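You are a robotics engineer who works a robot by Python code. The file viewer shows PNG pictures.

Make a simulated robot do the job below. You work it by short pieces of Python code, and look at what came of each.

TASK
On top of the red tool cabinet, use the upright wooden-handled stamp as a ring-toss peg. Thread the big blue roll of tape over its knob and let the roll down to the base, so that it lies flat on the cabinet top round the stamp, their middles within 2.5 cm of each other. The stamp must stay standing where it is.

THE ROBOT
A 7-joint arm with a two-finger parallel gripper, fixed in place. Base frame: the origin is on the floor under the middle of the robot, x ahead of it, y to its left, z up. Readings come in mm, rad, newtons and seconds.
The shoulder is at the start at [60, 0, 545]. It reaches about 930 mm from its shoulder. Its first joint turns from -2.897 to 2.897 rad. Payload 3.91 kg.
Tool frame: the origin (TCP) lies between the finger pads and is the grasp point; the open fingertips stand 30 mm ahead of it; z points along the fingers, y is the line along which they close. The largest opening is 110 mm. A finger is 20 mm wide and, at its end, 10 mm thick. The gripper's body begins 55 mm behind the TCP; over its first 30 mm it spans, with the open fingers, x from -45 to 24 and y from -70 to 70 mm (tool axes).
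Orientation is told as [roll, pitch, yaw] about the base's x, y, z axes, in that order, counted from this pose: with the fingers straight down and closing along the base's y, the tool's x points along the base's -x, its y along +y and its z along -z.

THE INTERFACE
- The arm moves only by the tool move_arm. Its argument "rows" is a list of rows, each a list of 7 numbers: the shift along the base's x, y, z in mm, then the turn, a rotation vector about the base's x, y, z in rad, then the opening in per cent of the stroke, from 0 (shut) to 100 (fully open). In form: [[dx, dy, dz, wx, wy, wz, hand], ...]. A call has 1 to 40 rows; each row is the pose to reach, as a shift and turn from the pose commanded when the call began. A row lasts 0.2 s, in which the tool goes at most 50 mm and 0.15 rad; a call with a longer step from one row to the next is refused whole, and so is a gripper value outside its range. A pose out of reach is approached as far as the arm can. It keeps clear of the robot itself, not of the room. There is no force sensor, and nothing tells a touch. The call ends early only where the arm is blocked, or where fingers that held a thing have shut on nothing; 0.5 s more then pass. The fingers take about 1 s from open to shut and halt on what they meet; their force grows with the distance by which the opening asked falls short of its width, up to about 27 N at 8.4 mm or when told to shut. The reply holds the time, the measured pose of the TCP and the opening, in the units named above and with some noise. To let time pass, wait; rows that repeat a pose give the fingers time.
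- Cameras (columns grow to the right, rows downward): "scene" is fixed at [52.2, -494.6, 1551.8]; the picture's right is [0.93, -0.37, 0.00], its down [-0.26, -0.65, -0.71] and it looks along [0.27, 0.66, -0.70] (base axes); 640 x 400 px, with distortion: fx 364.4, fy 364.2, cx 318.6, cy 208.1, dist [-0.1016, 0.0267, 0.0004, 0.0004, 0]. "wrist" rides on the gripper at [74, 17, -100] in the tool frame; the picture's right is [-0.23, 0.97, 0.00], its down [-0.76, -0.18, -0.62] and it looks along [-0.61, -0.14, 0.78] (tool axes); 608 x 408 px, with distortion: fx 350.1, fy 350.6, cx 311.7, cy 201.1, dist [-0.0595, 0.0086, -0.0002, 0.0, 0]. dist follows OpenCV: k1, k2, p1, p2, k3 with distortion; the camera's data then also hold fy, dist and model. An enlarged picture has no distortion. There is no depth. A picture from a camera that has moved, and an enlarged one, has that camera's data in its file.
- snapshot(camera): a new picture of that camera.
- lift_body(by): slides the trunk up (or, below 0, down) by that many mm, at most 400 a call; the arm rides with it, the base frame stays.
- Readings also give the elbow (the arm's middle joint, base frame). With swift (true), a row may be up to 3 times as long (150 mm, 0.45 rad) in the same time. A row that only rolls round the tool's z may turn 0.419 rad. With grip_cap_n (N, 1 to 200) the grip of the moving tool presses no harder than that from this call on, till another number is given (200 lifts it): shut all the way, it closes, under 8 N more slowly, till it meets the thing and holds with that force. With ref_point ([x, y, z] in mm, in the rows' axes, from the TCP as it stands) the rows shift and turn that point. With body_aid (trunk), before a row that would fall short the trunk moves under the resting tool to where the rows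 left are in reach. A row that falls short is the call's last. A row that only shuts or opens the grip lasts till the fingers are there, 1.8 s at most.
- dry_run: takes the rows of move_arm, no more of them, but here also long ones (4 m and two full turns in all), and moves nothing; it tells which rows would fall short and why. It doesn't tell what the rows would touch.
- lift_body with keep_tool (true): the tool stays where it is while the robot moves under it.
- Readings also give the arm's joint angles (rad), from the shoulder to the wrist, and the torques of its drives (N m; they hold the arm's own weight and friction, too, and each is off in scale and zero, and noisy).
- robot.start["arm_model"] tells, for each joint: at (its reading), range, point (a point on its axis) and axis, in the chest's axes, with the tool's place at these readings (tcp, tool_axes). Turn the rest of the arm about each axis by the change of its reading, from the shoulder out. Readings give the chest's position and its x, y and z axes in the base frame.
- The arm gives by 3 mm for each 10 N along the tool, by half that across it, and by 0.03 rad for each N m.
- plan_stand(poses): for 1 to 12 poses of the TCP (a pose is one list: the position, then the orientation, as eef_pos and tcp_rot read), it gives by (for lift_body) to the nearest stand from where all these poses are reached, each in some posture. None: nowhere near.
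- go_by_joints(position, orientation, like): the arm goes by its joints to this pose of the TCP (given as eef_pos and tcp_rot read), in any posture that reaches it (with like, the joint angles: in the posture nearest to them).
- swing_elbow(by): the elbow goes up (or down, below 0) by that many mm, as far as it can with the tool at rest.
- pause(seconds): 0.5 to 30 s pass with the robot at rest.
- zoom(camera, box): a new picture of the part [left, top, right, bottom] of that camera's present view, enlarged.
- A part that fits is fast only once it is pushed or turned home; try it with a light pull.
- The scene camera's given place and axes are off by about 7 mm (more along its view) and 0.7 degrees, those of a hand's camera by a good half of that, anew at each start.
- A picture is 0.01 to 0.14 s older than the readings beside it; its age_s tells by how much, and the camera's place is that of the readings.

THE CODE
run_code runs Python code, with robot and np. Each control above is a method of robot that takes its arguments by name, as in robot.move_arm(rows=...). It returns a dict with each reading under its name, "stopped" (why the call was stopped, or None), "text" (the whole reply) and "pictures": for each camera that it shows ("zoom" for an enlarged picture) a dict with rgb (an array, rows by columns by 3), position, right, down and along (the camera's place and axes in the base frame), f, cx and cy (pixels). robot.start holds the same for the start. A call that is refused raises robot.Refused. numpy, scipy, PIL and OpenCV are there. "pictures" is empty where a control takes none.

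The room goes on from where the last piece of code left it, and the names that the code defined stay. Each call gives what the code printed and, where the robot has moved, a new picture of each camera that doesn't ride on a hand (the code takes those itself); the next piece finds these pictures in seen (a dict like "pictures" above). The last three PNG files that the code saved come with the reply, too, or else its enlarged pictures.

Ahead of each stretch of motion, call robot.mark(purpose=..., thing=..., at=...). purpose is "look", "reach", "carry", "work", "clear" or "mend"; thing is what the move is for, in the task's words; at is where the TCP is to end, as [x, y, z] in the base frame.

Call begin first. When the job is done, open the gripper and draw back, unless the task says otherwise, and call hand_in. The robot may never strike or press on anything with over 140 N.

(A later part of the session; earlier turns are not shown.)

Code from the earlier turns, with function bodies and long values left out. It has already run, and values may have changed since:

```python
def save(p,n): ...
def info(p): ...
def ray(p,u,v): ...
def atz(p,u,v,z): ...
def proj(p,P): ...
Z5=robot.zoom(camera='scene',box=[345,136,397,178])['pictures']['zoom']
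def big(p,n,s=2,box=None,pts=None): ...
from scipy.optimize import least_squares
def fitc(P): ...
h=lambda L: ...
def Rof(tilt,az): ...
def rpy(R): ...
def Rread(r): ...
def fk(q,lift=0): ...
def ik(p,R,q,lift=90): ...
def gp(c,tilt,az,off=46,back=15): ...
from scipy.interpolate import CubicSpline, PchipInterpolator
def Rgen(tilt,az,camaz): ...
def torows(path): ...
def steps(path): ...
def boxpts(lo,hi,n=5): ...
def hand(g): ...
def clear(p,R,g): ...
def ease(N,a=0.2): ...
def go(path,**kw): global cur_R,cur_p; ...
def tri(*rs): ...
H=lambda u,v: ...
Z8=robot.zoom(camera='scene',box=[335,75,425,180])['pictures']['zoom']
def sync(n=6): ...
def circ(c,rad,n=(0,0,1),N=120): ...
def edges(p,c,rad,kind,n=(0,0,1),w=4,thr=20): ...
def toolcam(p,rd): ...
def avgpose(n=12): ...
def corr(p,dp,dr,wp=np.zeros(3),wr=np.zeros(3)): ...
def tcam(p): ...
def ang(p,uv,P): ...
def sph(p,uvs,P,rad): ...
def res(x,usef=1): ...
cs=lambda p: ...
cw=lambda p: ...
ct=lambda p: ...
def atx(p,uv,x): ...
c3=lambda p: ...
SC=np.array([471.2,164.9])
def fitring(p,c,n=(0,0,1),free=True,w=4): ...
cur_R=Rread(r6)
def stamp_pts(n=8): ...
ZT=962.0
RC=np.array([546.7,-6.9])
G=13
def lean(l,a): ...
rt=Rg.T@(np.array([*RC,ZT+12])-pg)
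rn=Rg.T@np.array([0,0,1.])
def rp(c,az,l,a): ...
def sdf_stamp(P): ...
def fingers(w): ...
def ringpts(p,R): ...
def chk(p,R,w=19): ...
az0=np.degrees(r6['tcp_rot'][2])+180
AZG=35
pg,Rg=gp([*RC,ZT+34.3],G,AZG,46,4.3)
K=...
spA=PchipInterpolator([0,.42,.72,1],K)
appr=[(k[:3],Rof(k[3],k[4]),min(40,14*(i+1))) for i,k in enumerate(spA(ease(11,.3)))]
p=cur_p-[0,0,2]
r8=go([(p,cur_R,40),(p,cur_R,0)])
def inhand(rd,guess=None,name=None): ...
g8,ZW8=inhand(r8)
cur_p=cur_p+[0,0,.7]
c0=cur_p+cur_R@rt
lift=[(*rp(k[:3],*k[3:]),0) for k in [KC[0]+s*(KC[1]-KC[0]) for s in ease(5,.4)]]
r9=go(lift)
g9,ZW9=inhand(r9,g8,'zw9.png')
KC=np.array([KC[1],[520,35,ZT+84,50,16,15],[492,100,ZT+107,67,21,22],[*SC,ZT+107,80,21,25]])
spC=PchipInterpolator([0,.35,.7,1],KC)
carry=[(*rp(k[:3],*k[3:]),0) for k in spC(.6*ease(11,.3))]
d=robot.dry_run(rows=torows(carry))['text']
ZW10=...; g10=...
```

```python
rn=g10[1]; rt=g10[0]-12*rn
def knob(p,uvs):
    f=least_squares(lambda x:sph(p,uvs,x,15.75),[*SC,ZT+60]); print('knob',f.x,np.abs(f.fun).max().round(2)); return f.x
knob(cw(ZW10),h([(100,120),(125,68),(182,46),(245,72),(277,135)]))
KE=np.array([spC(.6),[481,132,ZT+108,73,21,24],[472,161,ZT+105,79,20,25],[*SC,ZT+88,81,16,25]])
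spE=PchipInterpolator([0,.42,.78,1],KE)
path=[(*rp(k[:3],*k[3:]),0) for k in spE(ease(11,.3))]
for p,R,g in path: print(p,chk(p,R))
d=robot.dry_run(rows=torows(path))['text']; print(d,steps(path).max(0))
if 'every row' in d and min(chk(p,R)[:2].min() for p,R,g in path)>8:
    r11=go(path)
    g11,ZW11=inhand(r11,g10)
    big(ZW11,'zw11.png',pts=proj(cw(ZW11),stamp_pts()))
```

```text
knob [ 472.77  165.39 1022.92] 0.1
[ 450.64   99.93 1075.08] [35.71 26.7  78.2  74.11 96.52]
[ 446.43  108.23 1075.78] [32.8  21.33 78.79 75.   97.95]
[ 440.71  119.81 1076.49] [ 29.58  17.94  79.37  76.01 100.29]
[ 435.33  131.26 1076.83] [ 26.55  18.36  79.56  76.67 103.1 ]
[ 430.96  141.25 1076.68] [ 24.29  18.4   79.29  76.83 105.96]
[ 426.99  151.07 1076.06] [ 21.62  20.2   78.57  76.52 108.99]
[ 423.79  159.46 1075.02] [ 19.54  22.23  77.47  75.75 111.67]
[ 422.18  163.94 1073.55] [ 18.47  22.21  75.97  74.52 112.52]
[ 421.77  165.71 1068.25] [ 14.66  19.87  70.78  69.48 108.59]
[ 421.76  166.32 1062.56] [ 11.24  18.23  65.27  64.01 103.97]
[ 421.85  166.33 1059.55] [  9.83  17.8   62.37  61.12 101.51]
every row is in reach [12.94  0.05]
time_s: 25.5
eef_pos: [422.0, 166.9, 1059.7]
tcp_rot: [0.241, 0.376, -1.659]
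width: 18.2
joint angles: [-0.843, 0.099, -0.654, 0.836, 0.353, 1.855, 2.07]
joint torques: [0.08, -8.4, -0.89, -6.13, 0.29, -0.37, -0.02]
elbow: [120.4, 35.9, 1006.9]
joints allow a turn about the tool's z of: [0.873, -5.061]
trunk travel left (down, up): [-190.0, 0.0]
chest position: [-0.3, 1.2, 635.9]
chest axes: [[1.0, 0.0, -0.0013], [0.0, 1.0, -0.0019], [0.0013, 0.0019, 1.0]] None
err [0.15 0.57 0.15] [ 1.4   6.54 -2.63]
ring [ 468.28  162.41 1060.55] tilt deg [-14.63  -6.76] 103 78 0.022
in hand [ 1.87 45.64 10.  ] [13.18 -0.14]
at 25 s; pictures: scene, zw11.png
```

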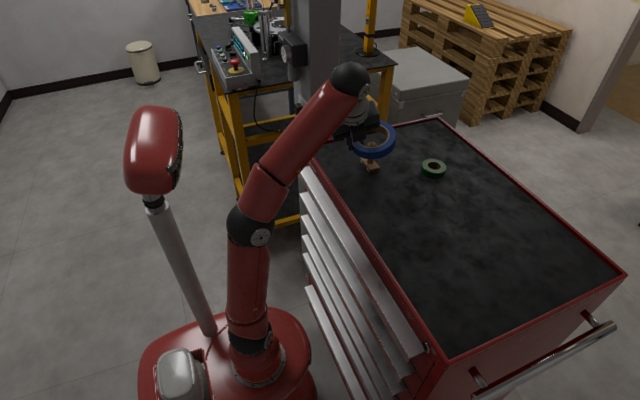

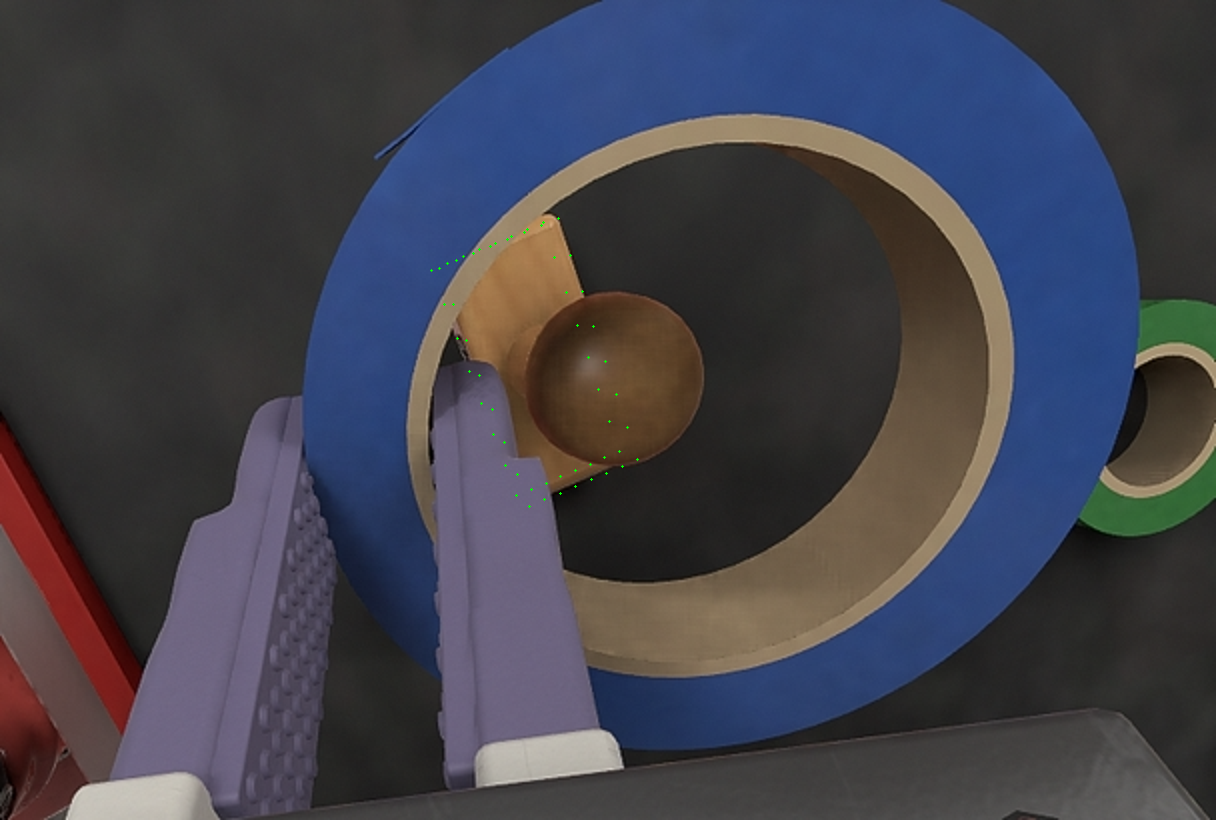

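```python
k11=knob(cw(ZW11),h([(620,292),(670,310),(704,372),(680,437),(615,465)]))
TC=np.array([470.3,165.3])
KD=np.array([KE[-1],[*(SC+TC)/2,ZT+66,83,10.5,25],[*TC,ZT+42,84,4.3,25]])
spD=PchipInterpolator([0,.48,1],KD)
path=[(*rp(k[:3],*k[3:]),0) for k in spD(ease(7,.3))]
for p,R,g in path: print(p,chk(p,R))
d=robot.dry_run(rows=torows(path))['text']; print(d,steps(path).max(0))
if 'every row' in d and np.linalg.norm(k11[:2]-SC)<2.5:
    r12=go(path)
    g12,ZW12=inhand(r12,g11)
    big(ZW12,'zw12.png',pts=proj(cw(ZW12),stamp_pts()))
    Z12=robot.zoom(camera='scene',box=[335,125,415,190])['pictures']['zoom']; big(Z12,'z12.png')
```

```text
knob [ 472.62  165.23 1019.77] 0.16
[ 421.89  166.13 1056.9 ] [ 8.94 17.77 59.83 58.6  99.32]
[ 422.02  165.75 1051.02] [ 8.   18.48 54.22 53.01 94.76]
[ 422.23  165.47 1044.24] [ 8.75 20.55 47.82 46.57 90.14]
[ 422.52  165.37 1037.47] [10.47 21.5  41.49 40.18 86.14]
[ 422.88  165.37 1030.71] [ 9.25 20.49 35.23 33.82 83.09]
[ 423.25  165.47 1024.85] [ 7.05 16.01 29.86 28.36 81.31]
[ 423.43  165.55 1022.22] [ 6.6  13.5  27.46 25.91 80.78]
every row is in reach [6.79 0.04]
time_s: 27.3
eef_pos: [423.3, 165.0, 1023.4]
tcp_rot: [0.069, 0.265, -1.658]
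width: 18.2
joint angles: [-0.789, 0.169, -0.654, 0.848, 0.38, 1.991, 2.002]
joint torques: [0.32, -9.14, -1.08, -6.1, 0.29, -0.12, 0.1]
elbow: [140.3, 50.5, 1000.8]
joints allow a turn about the tool's z of: [1.047, -5.061]
trunk travel left (down, up): [-190.0, 0.0]
chest position: [-0.2, 1.1, 635.9]
chest axes: [[1.0, 0.0, -0.0014], [0.0, 1.0, -0.0018], [0.0014, 0.0018, 1.0]] None
err [-0.13 -0.55  1.18] [-0.24 -2.26  0.66]
ring [ 469.5   162.79 1017.01] tilt deg [-4.2  -1.66] 103 79 0.022
in hand [ 1.82 45.5   9.99] [13.13 -0.18]
at 27 s; pictures: scene, zw12.png, z12.png
```

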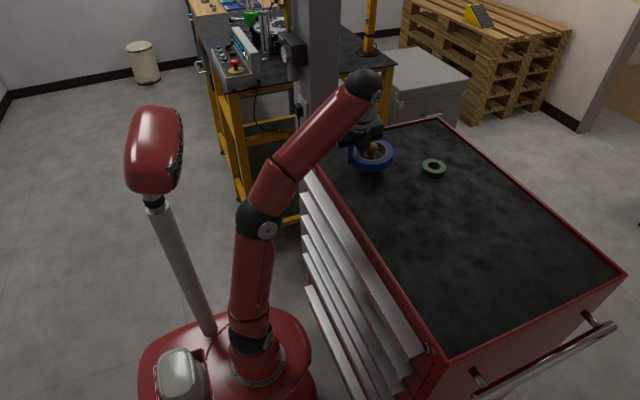

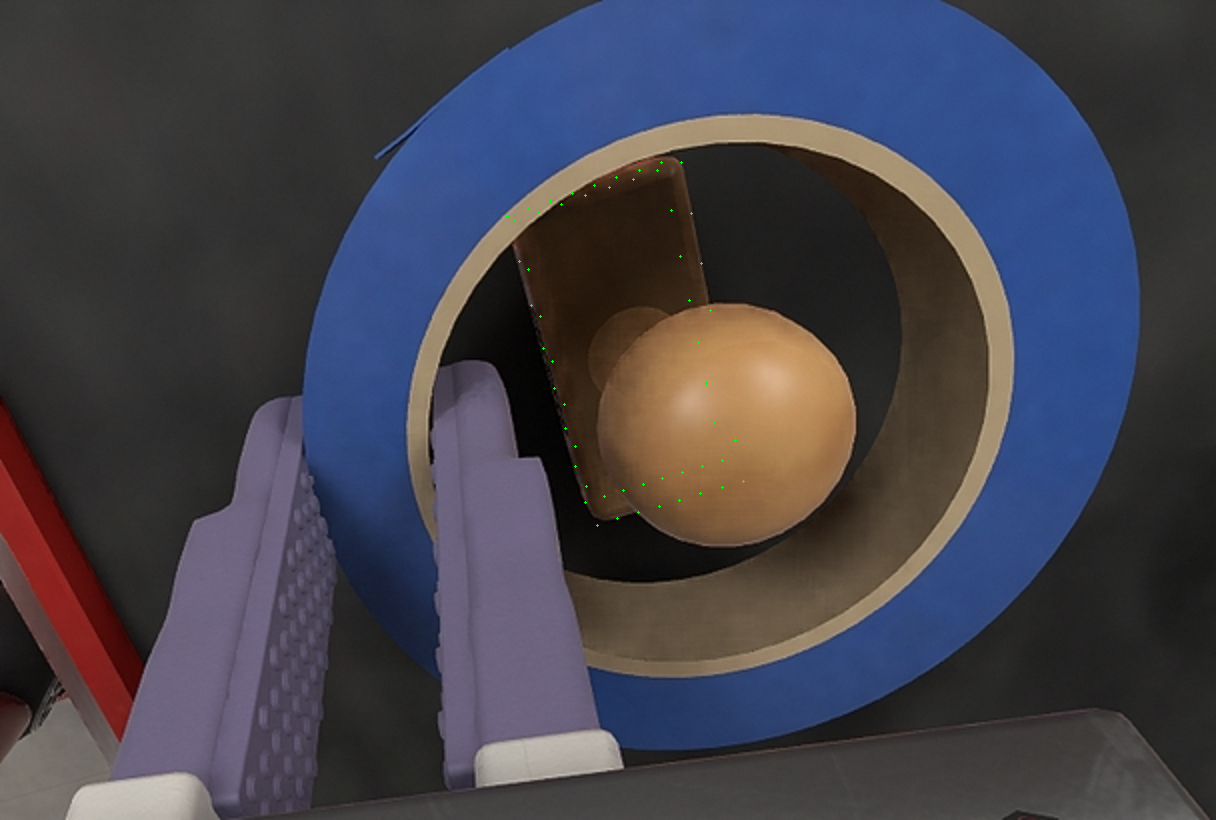

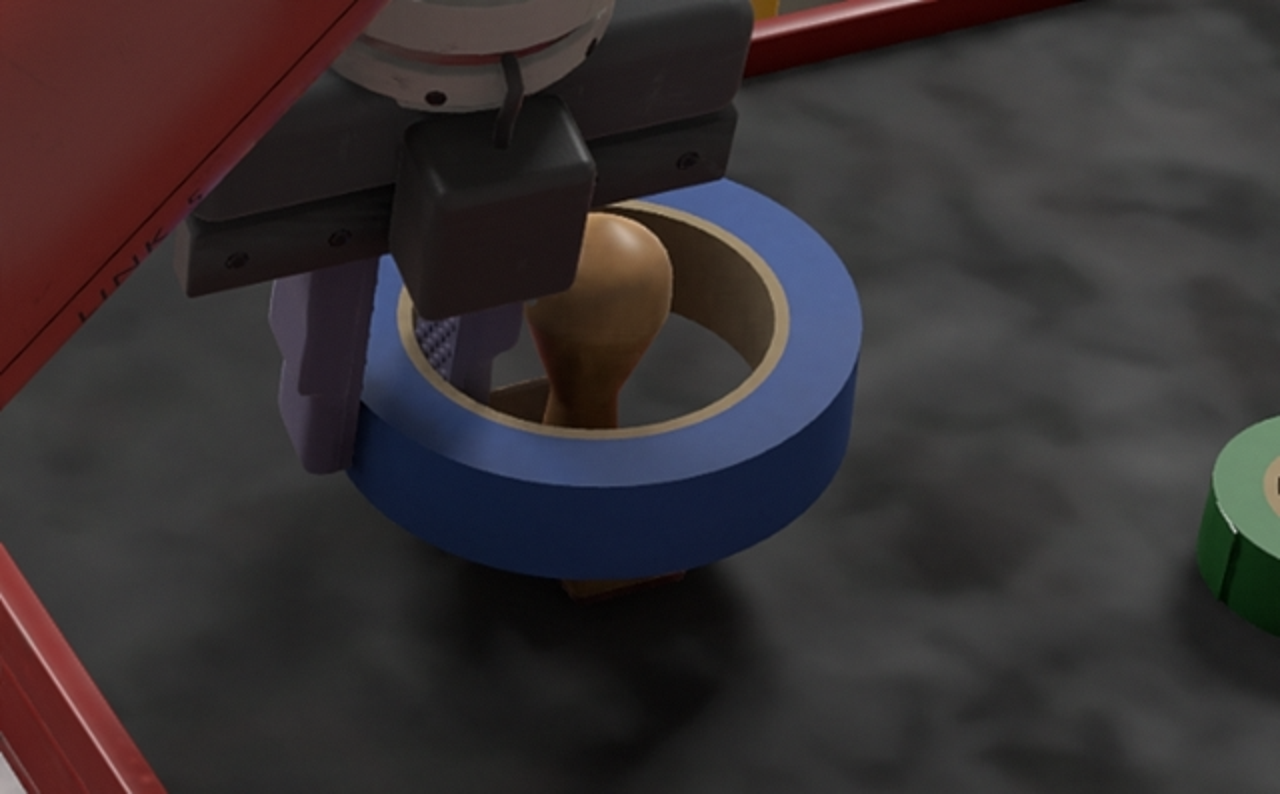

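```python
P=cw(ZW12)
k12=knob(P,h([(725,303),(800,325),(856,412),(815,510),(725,547)]))
for z in (975,977):
    a=atz(P,*H(677,158),z); b=atz(P,*H(597,518),z); print(a,b,(a+b)/2,np.linalg.norm(a-b))
sc12=((a+b)[:2]/2+k12[:2])/2
off=sc12-np.array([470.4,163.1])-[1.2,0]; print('off',off)
T2=TC+off
KD2=np.array([KD[-1],[*T2,ZT+31,84.5,2,25],[*T2,ZT+11,85,0,25]])
spD=PchipInterpolator([0,.36,1],KD2)
path=[(*rp(k[:3],*k[3:]),0) for k in spD(ease(7,.35))]
for p,R,g in path: print(p,chk(p,R))
d=robot.dry_run(rows=torows(path))['text']; print(d)
if 'every row' in d and np.linalg.norm(off)<3.5:
    r13=go(path)
    g13,ZW13=inhand(r13,g12)
    big(ZW13,'zw13.png',pts=proj(cw(ZW13),stamp_pts()))
    Z13=robot.zoom(camera='scene',box=[335,130,415,195])['pictures']['zoom']; big(Z13,'z13.png')
```

```text
knob [ 470.86  166.   1023.66] 0.18
[485.72 195.5  975.  ] [457.27 135.27 975.  ] [471.49 165.39 975.  ] 66.61185222227853
[485.16 195.68 977.  ] [457.07 136.22 977.  ] [471.12 165.95 977.  ] 65.75771155467797
off [-0.61  2.88]
[ 423.41  166.29 1020.54] [ 6.69 11.71 25.92 24.34 80.98]
[ 423.4   167.72 1016.83] [ 7.05  7.72 22.5  20.86 81.56]
[ 423.56  168.35 1011.67] [ 7.04  3.44 17.62 15.93 81.94]
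[ 423.81  168.32 1006.3 ] [ 6.77  1.69 12.49 10.74 82.03]
[ 424.02  168.29 1000.78] [ 6.45  1.63  7.16  5.33 82.1 ]
[424.12 168.27 996.42] [ 6.34  1.6   2.91  0.91 82.14]
[424.15 168.26 994.35] [ 6.17  1.6   0.86 -1.24 82.15]
every row is in reach
time_s: 29.1
eef_pos: [422.4, 168.0, 994.8]
tcp_rot: [0.002, 0.229, -1.66]
width: 18.2
joint angles: [-0.813, 0.159, -0.639, 0.951, 0.346, 1.972, 1.993]
joint torques: [0.56, -8.41, -1.39, -5.51, 0.02, 0.04, -0.02]
elbow: [138.0, 49.1, 999.3]
joints allow a turn about the tool's z of: [1.047, -5.061]
trunk travel left (down, up): [-190.0, 0.0]
chest position: [-0.4, 1.1, 635.9]
chest axes: [[1.0, 0.0, -0.0011], [0.0, 1.0, -0.0018], [0.0011, 0.0018, 1.0]] None
err [-1.75 -0.26  0.45] [ 1.93 -2.13 -2.39]
ring [468.34 167.08 986.19] tilt deg [-0.23  0.01] 82 65 0.02
in hand [ 2.02 45.55 10.11] [13.11 -0.12]
at 29 s; pictures: scene, zw13.png, z13.png
```

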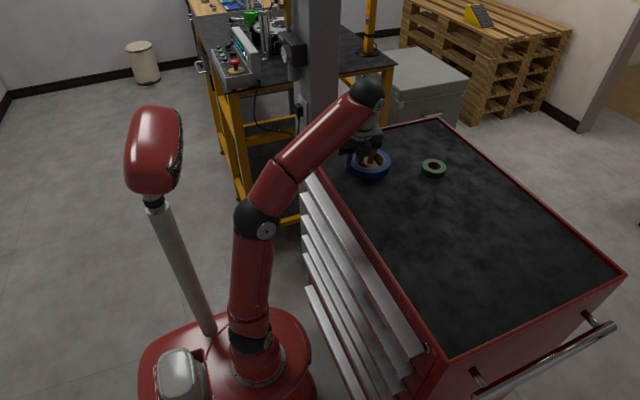

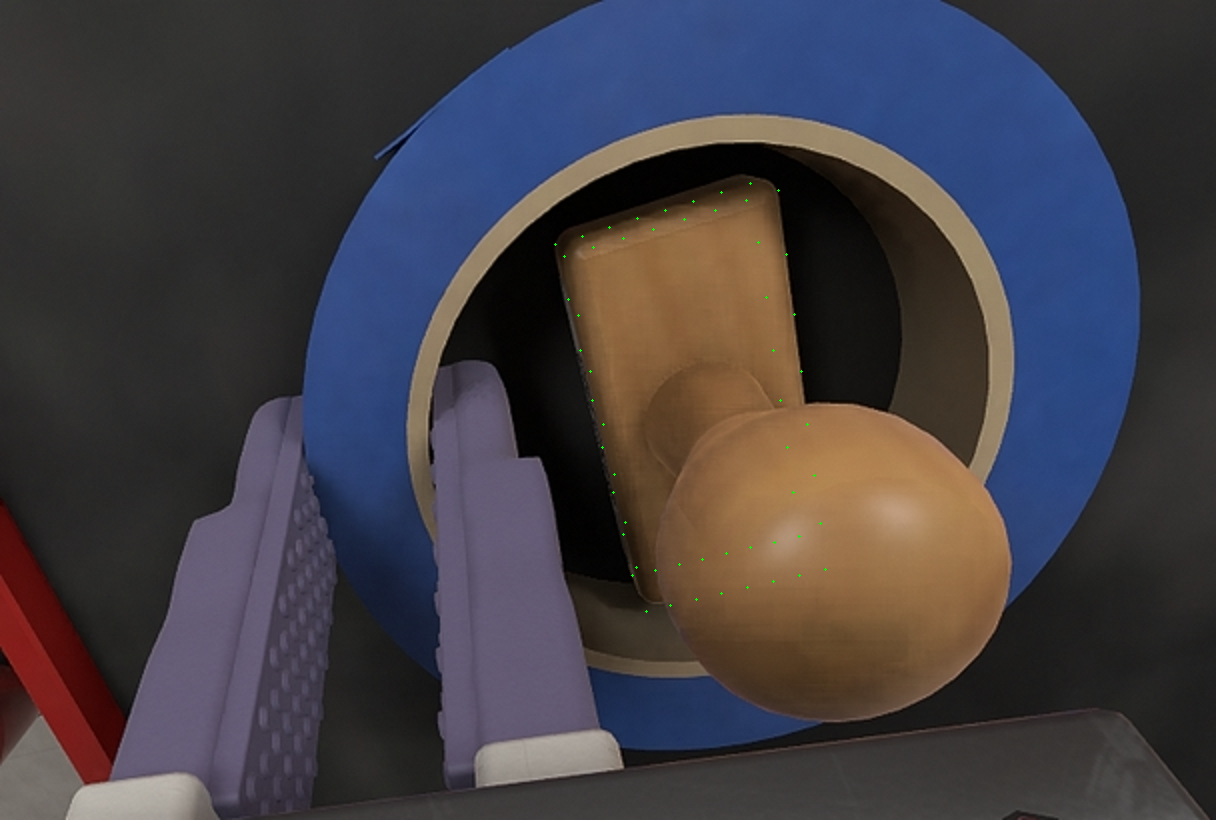

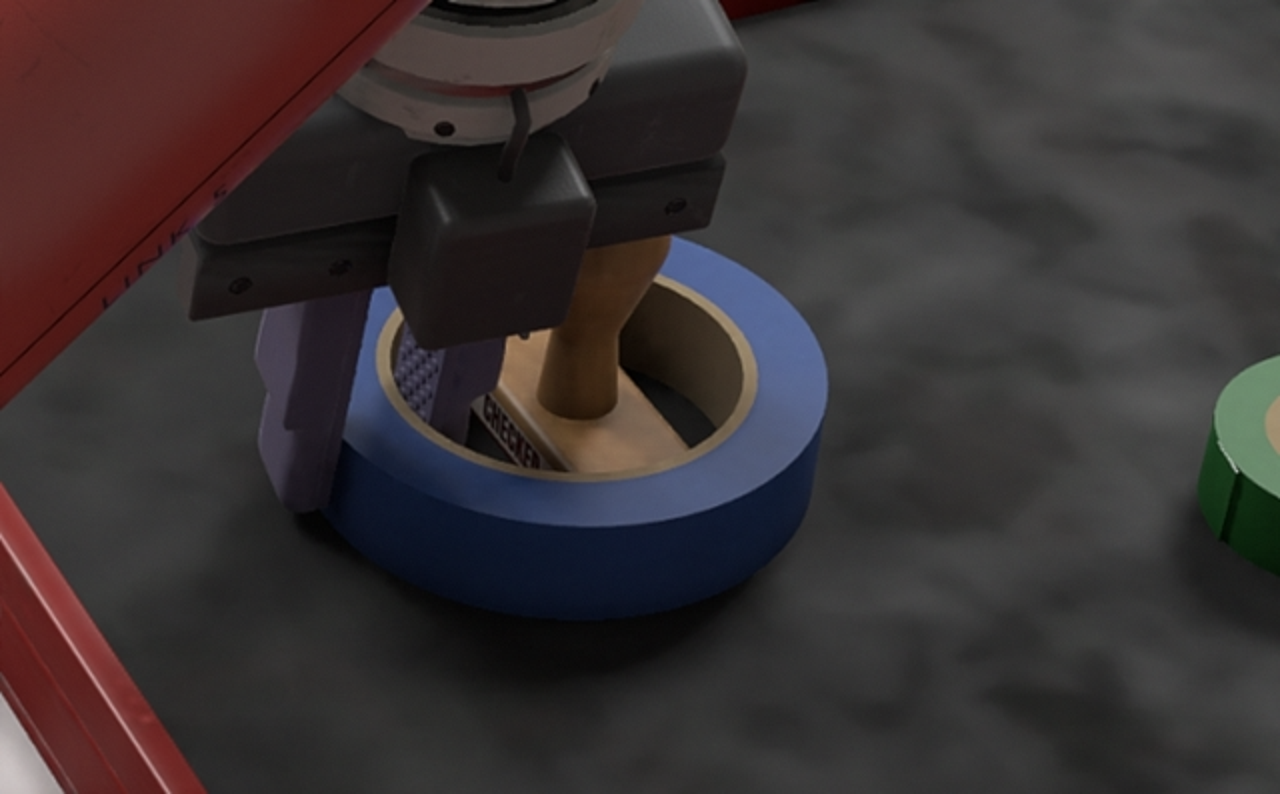

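```python
tip=cur_p+cur_R@[0,0,30]
K=np.array([[*tip,0],[*(tip+[0,-.5,29]),5.5],[*(tip+[-10,-10,55]),13],[*(tip+[-40,-45,100]),24]])
spR=PchipInterpolator([0,.3,.55,1],K)
Rb=cur_R.copy(); path=[(cur_p,cur_R,23)]
for s in ease(12,.3):
    k=spR(s); R=lean(k[3],25)@Rb; path.append((k[:3]-R@[0,0,30],R,23 if s<.65 else min(100,23+77*(s-.6)/.4)))
def ringgap(p,R,w):
    F=fingers(w)@R.T+p; rr=np.linalg.norm(F[:,:2]-(cur_p+cur_R@rt)[:2],axis=1)
    return np.hypot(np.maximum(np.abs(rr-47)-9,0),np.maximum(F[:,2]-986,0)).min().round(1)
for p,R,g in path: print(p,round(g),chk(p,R,g*1.1)[0].round(1),ringgap(p,R,g*1.1))
d=robot.dry_run(rows=torows(path))['text']; print(d)
if 'every row' in d and min(chk(p,R,g*1.1)[0] for p,R,g in path)>2.5:
    robot.mark(purpose='clear',thing='big blue roll of tape',at=[float(v) for v in path[-1][0]])
    r14=go(path)
    W14=robot.snapshot(camera='wrist')['pictures']['wrist']
    x14,e=fitring(cw(W14),[469,167,986]); big(W14,'w14.png',pts=np.r_[e,proj(cw(W14),stamp_pts())])
    Z14=robot.zoom(camera='scene',box=[335,125,455,200])['pictures']['zoom']; big(Z14,'z14.png')
```

```text
[424.15 168.26 994.35] 23 3.0 2.0
[423.97 168.17 997.18] 23 3.5 2.0
[ 423.55  167.93 1002.81] 23 4.1 2.0
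[ 422.8   167.45 1011.34] 23 4.8 2.0
[ 421.76  166.69 1021.64] 23 5.3 3.8
[ 418.36  164.   1032.22] 23 11.5 13.9
[ 411.52  158.36 1042.91] 23 15.8 25.5
[ 404.73  152.2  1053.31] 23 22.6 37.2
[ 397.39  144.83 1063.54] 45 25.9 52.9
[ 389.25  136.09 1073.62] 65 37.3 68.1
[ 381.77  127.71 1082.03] 82 50.5 81.0
[ 376.45  121.61 1087.61] 94 60.6 90.0
[ 373.64  118.36 1090.45] 100 65.9 94.7
every row is in reach
time_s: 32.5
eef_pos: [372.1, 119.6, 1090.1]
tcp_rot: [0.398, 0.415, -1.53]
width: 109.9
joint angles: [-0.878, -0.129, -0.543, 0.974, 0.188, 1.763, 2.023]
joint torques: [-0.12, -2.39, 0.35, -5.54, 0.22, -0.41, 0.06]
elbow: [62.7, -26.3, 1014.6]
joints allow a turn about the tool's z of: [0.873, -5.585]
trunk travel left (down, up): [-190.0, 0.0]
chest position: [0.4, 2.7, 635.1]
chest axes: [[1.0, 0.0, -0.0005], [0.0, 1.0, -0.0012], [0.0005, 0.0012, 1.0]] None
err [-1.54  1.24 -0.35] [-0.41 -2.57  0.12]
ring [468.99 165.67 985.  ] tilt deg [-0.16 -0.01] 54 16 0.069
at 33 s; pictures: scene, w14.png, z14.png
```

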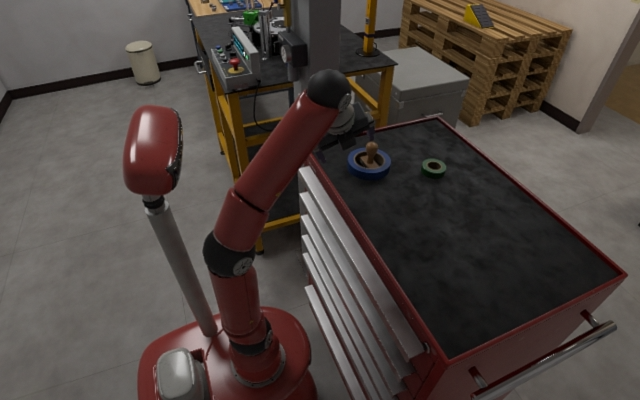

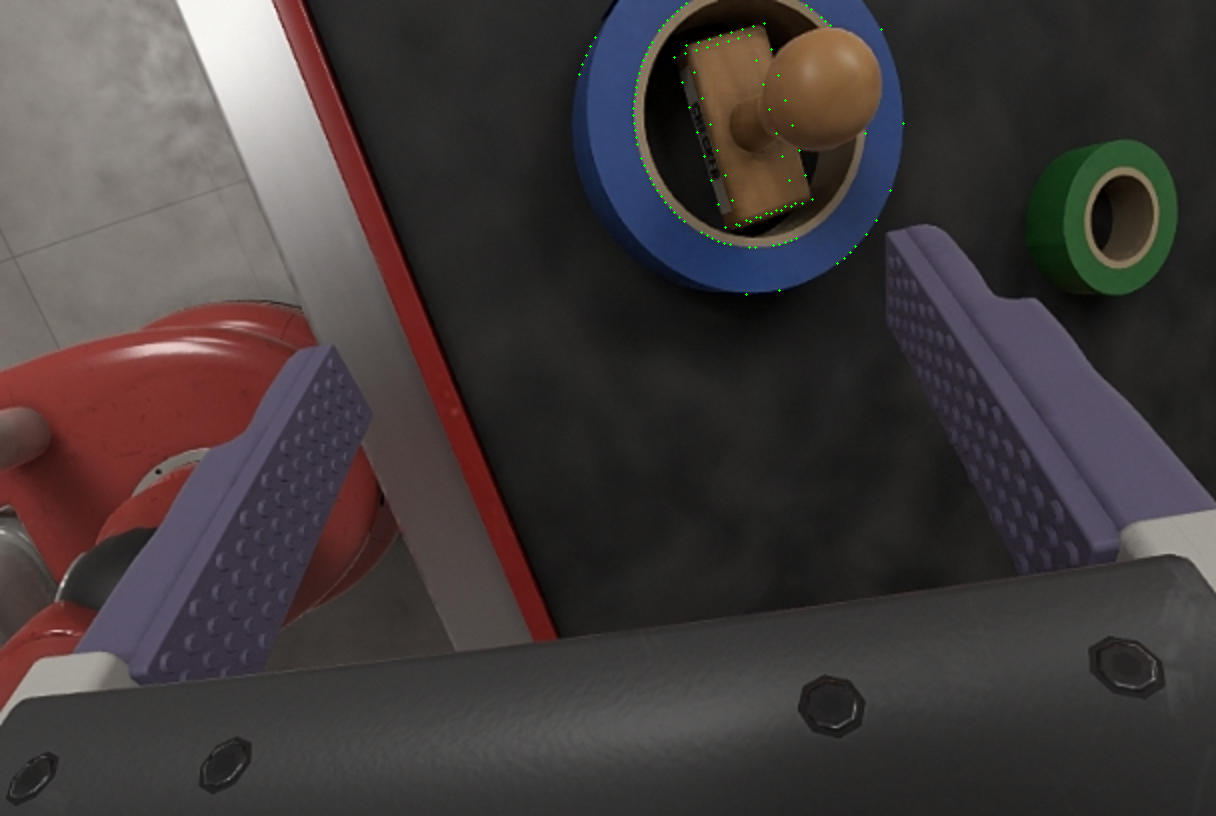

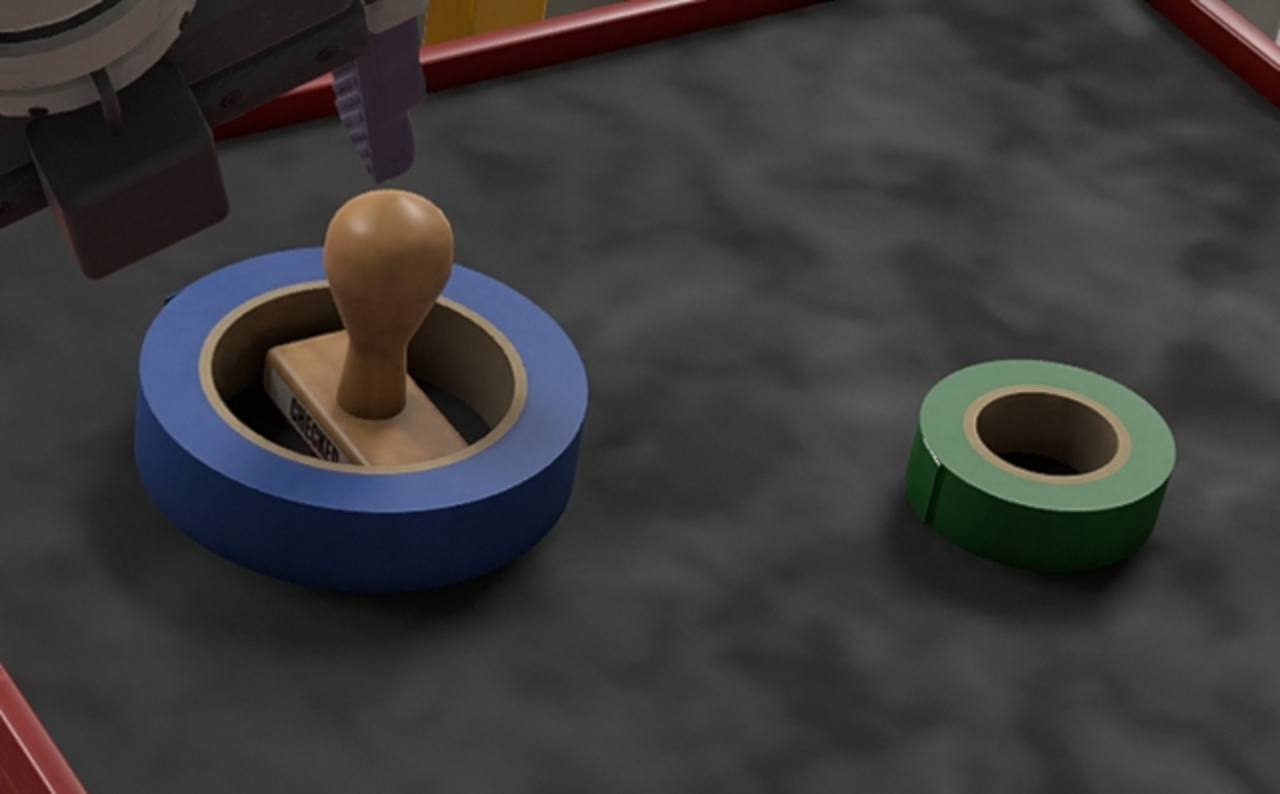

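```python
xs,_=fitring(cs(Z14),[469,166,986])
k0=atz(cs(Z5),*H(652,232),ZT+60); k1=atz(cs(Z14),*H(389,253),ZT+60); print('knob start/end',k0,k1,'ring-stamp',np.linalg.norm(xs[:2]-k1[:2]))
print('green start/end',atz(cs(Z8),*H(1039,684),ZT+19),atz(cs(Z14),*H(1047,433),ZT+19))
```

```text
ring [468.87 166.43 986.08] tilt deg [-0.18 -0.08] 79 26 0.057
knob start/end [ 471.65  165.36 1022.  ] [ 471.79  165.46 1022.  ] ring-stamp 3.084790472814172
green start/end [619.    87.46 981.  ] [618.91  87.01 981.  ]
at 33 s; pictures: none, as the robot has not moved
```

Request:
hand_in()

```text
Handed in.
```

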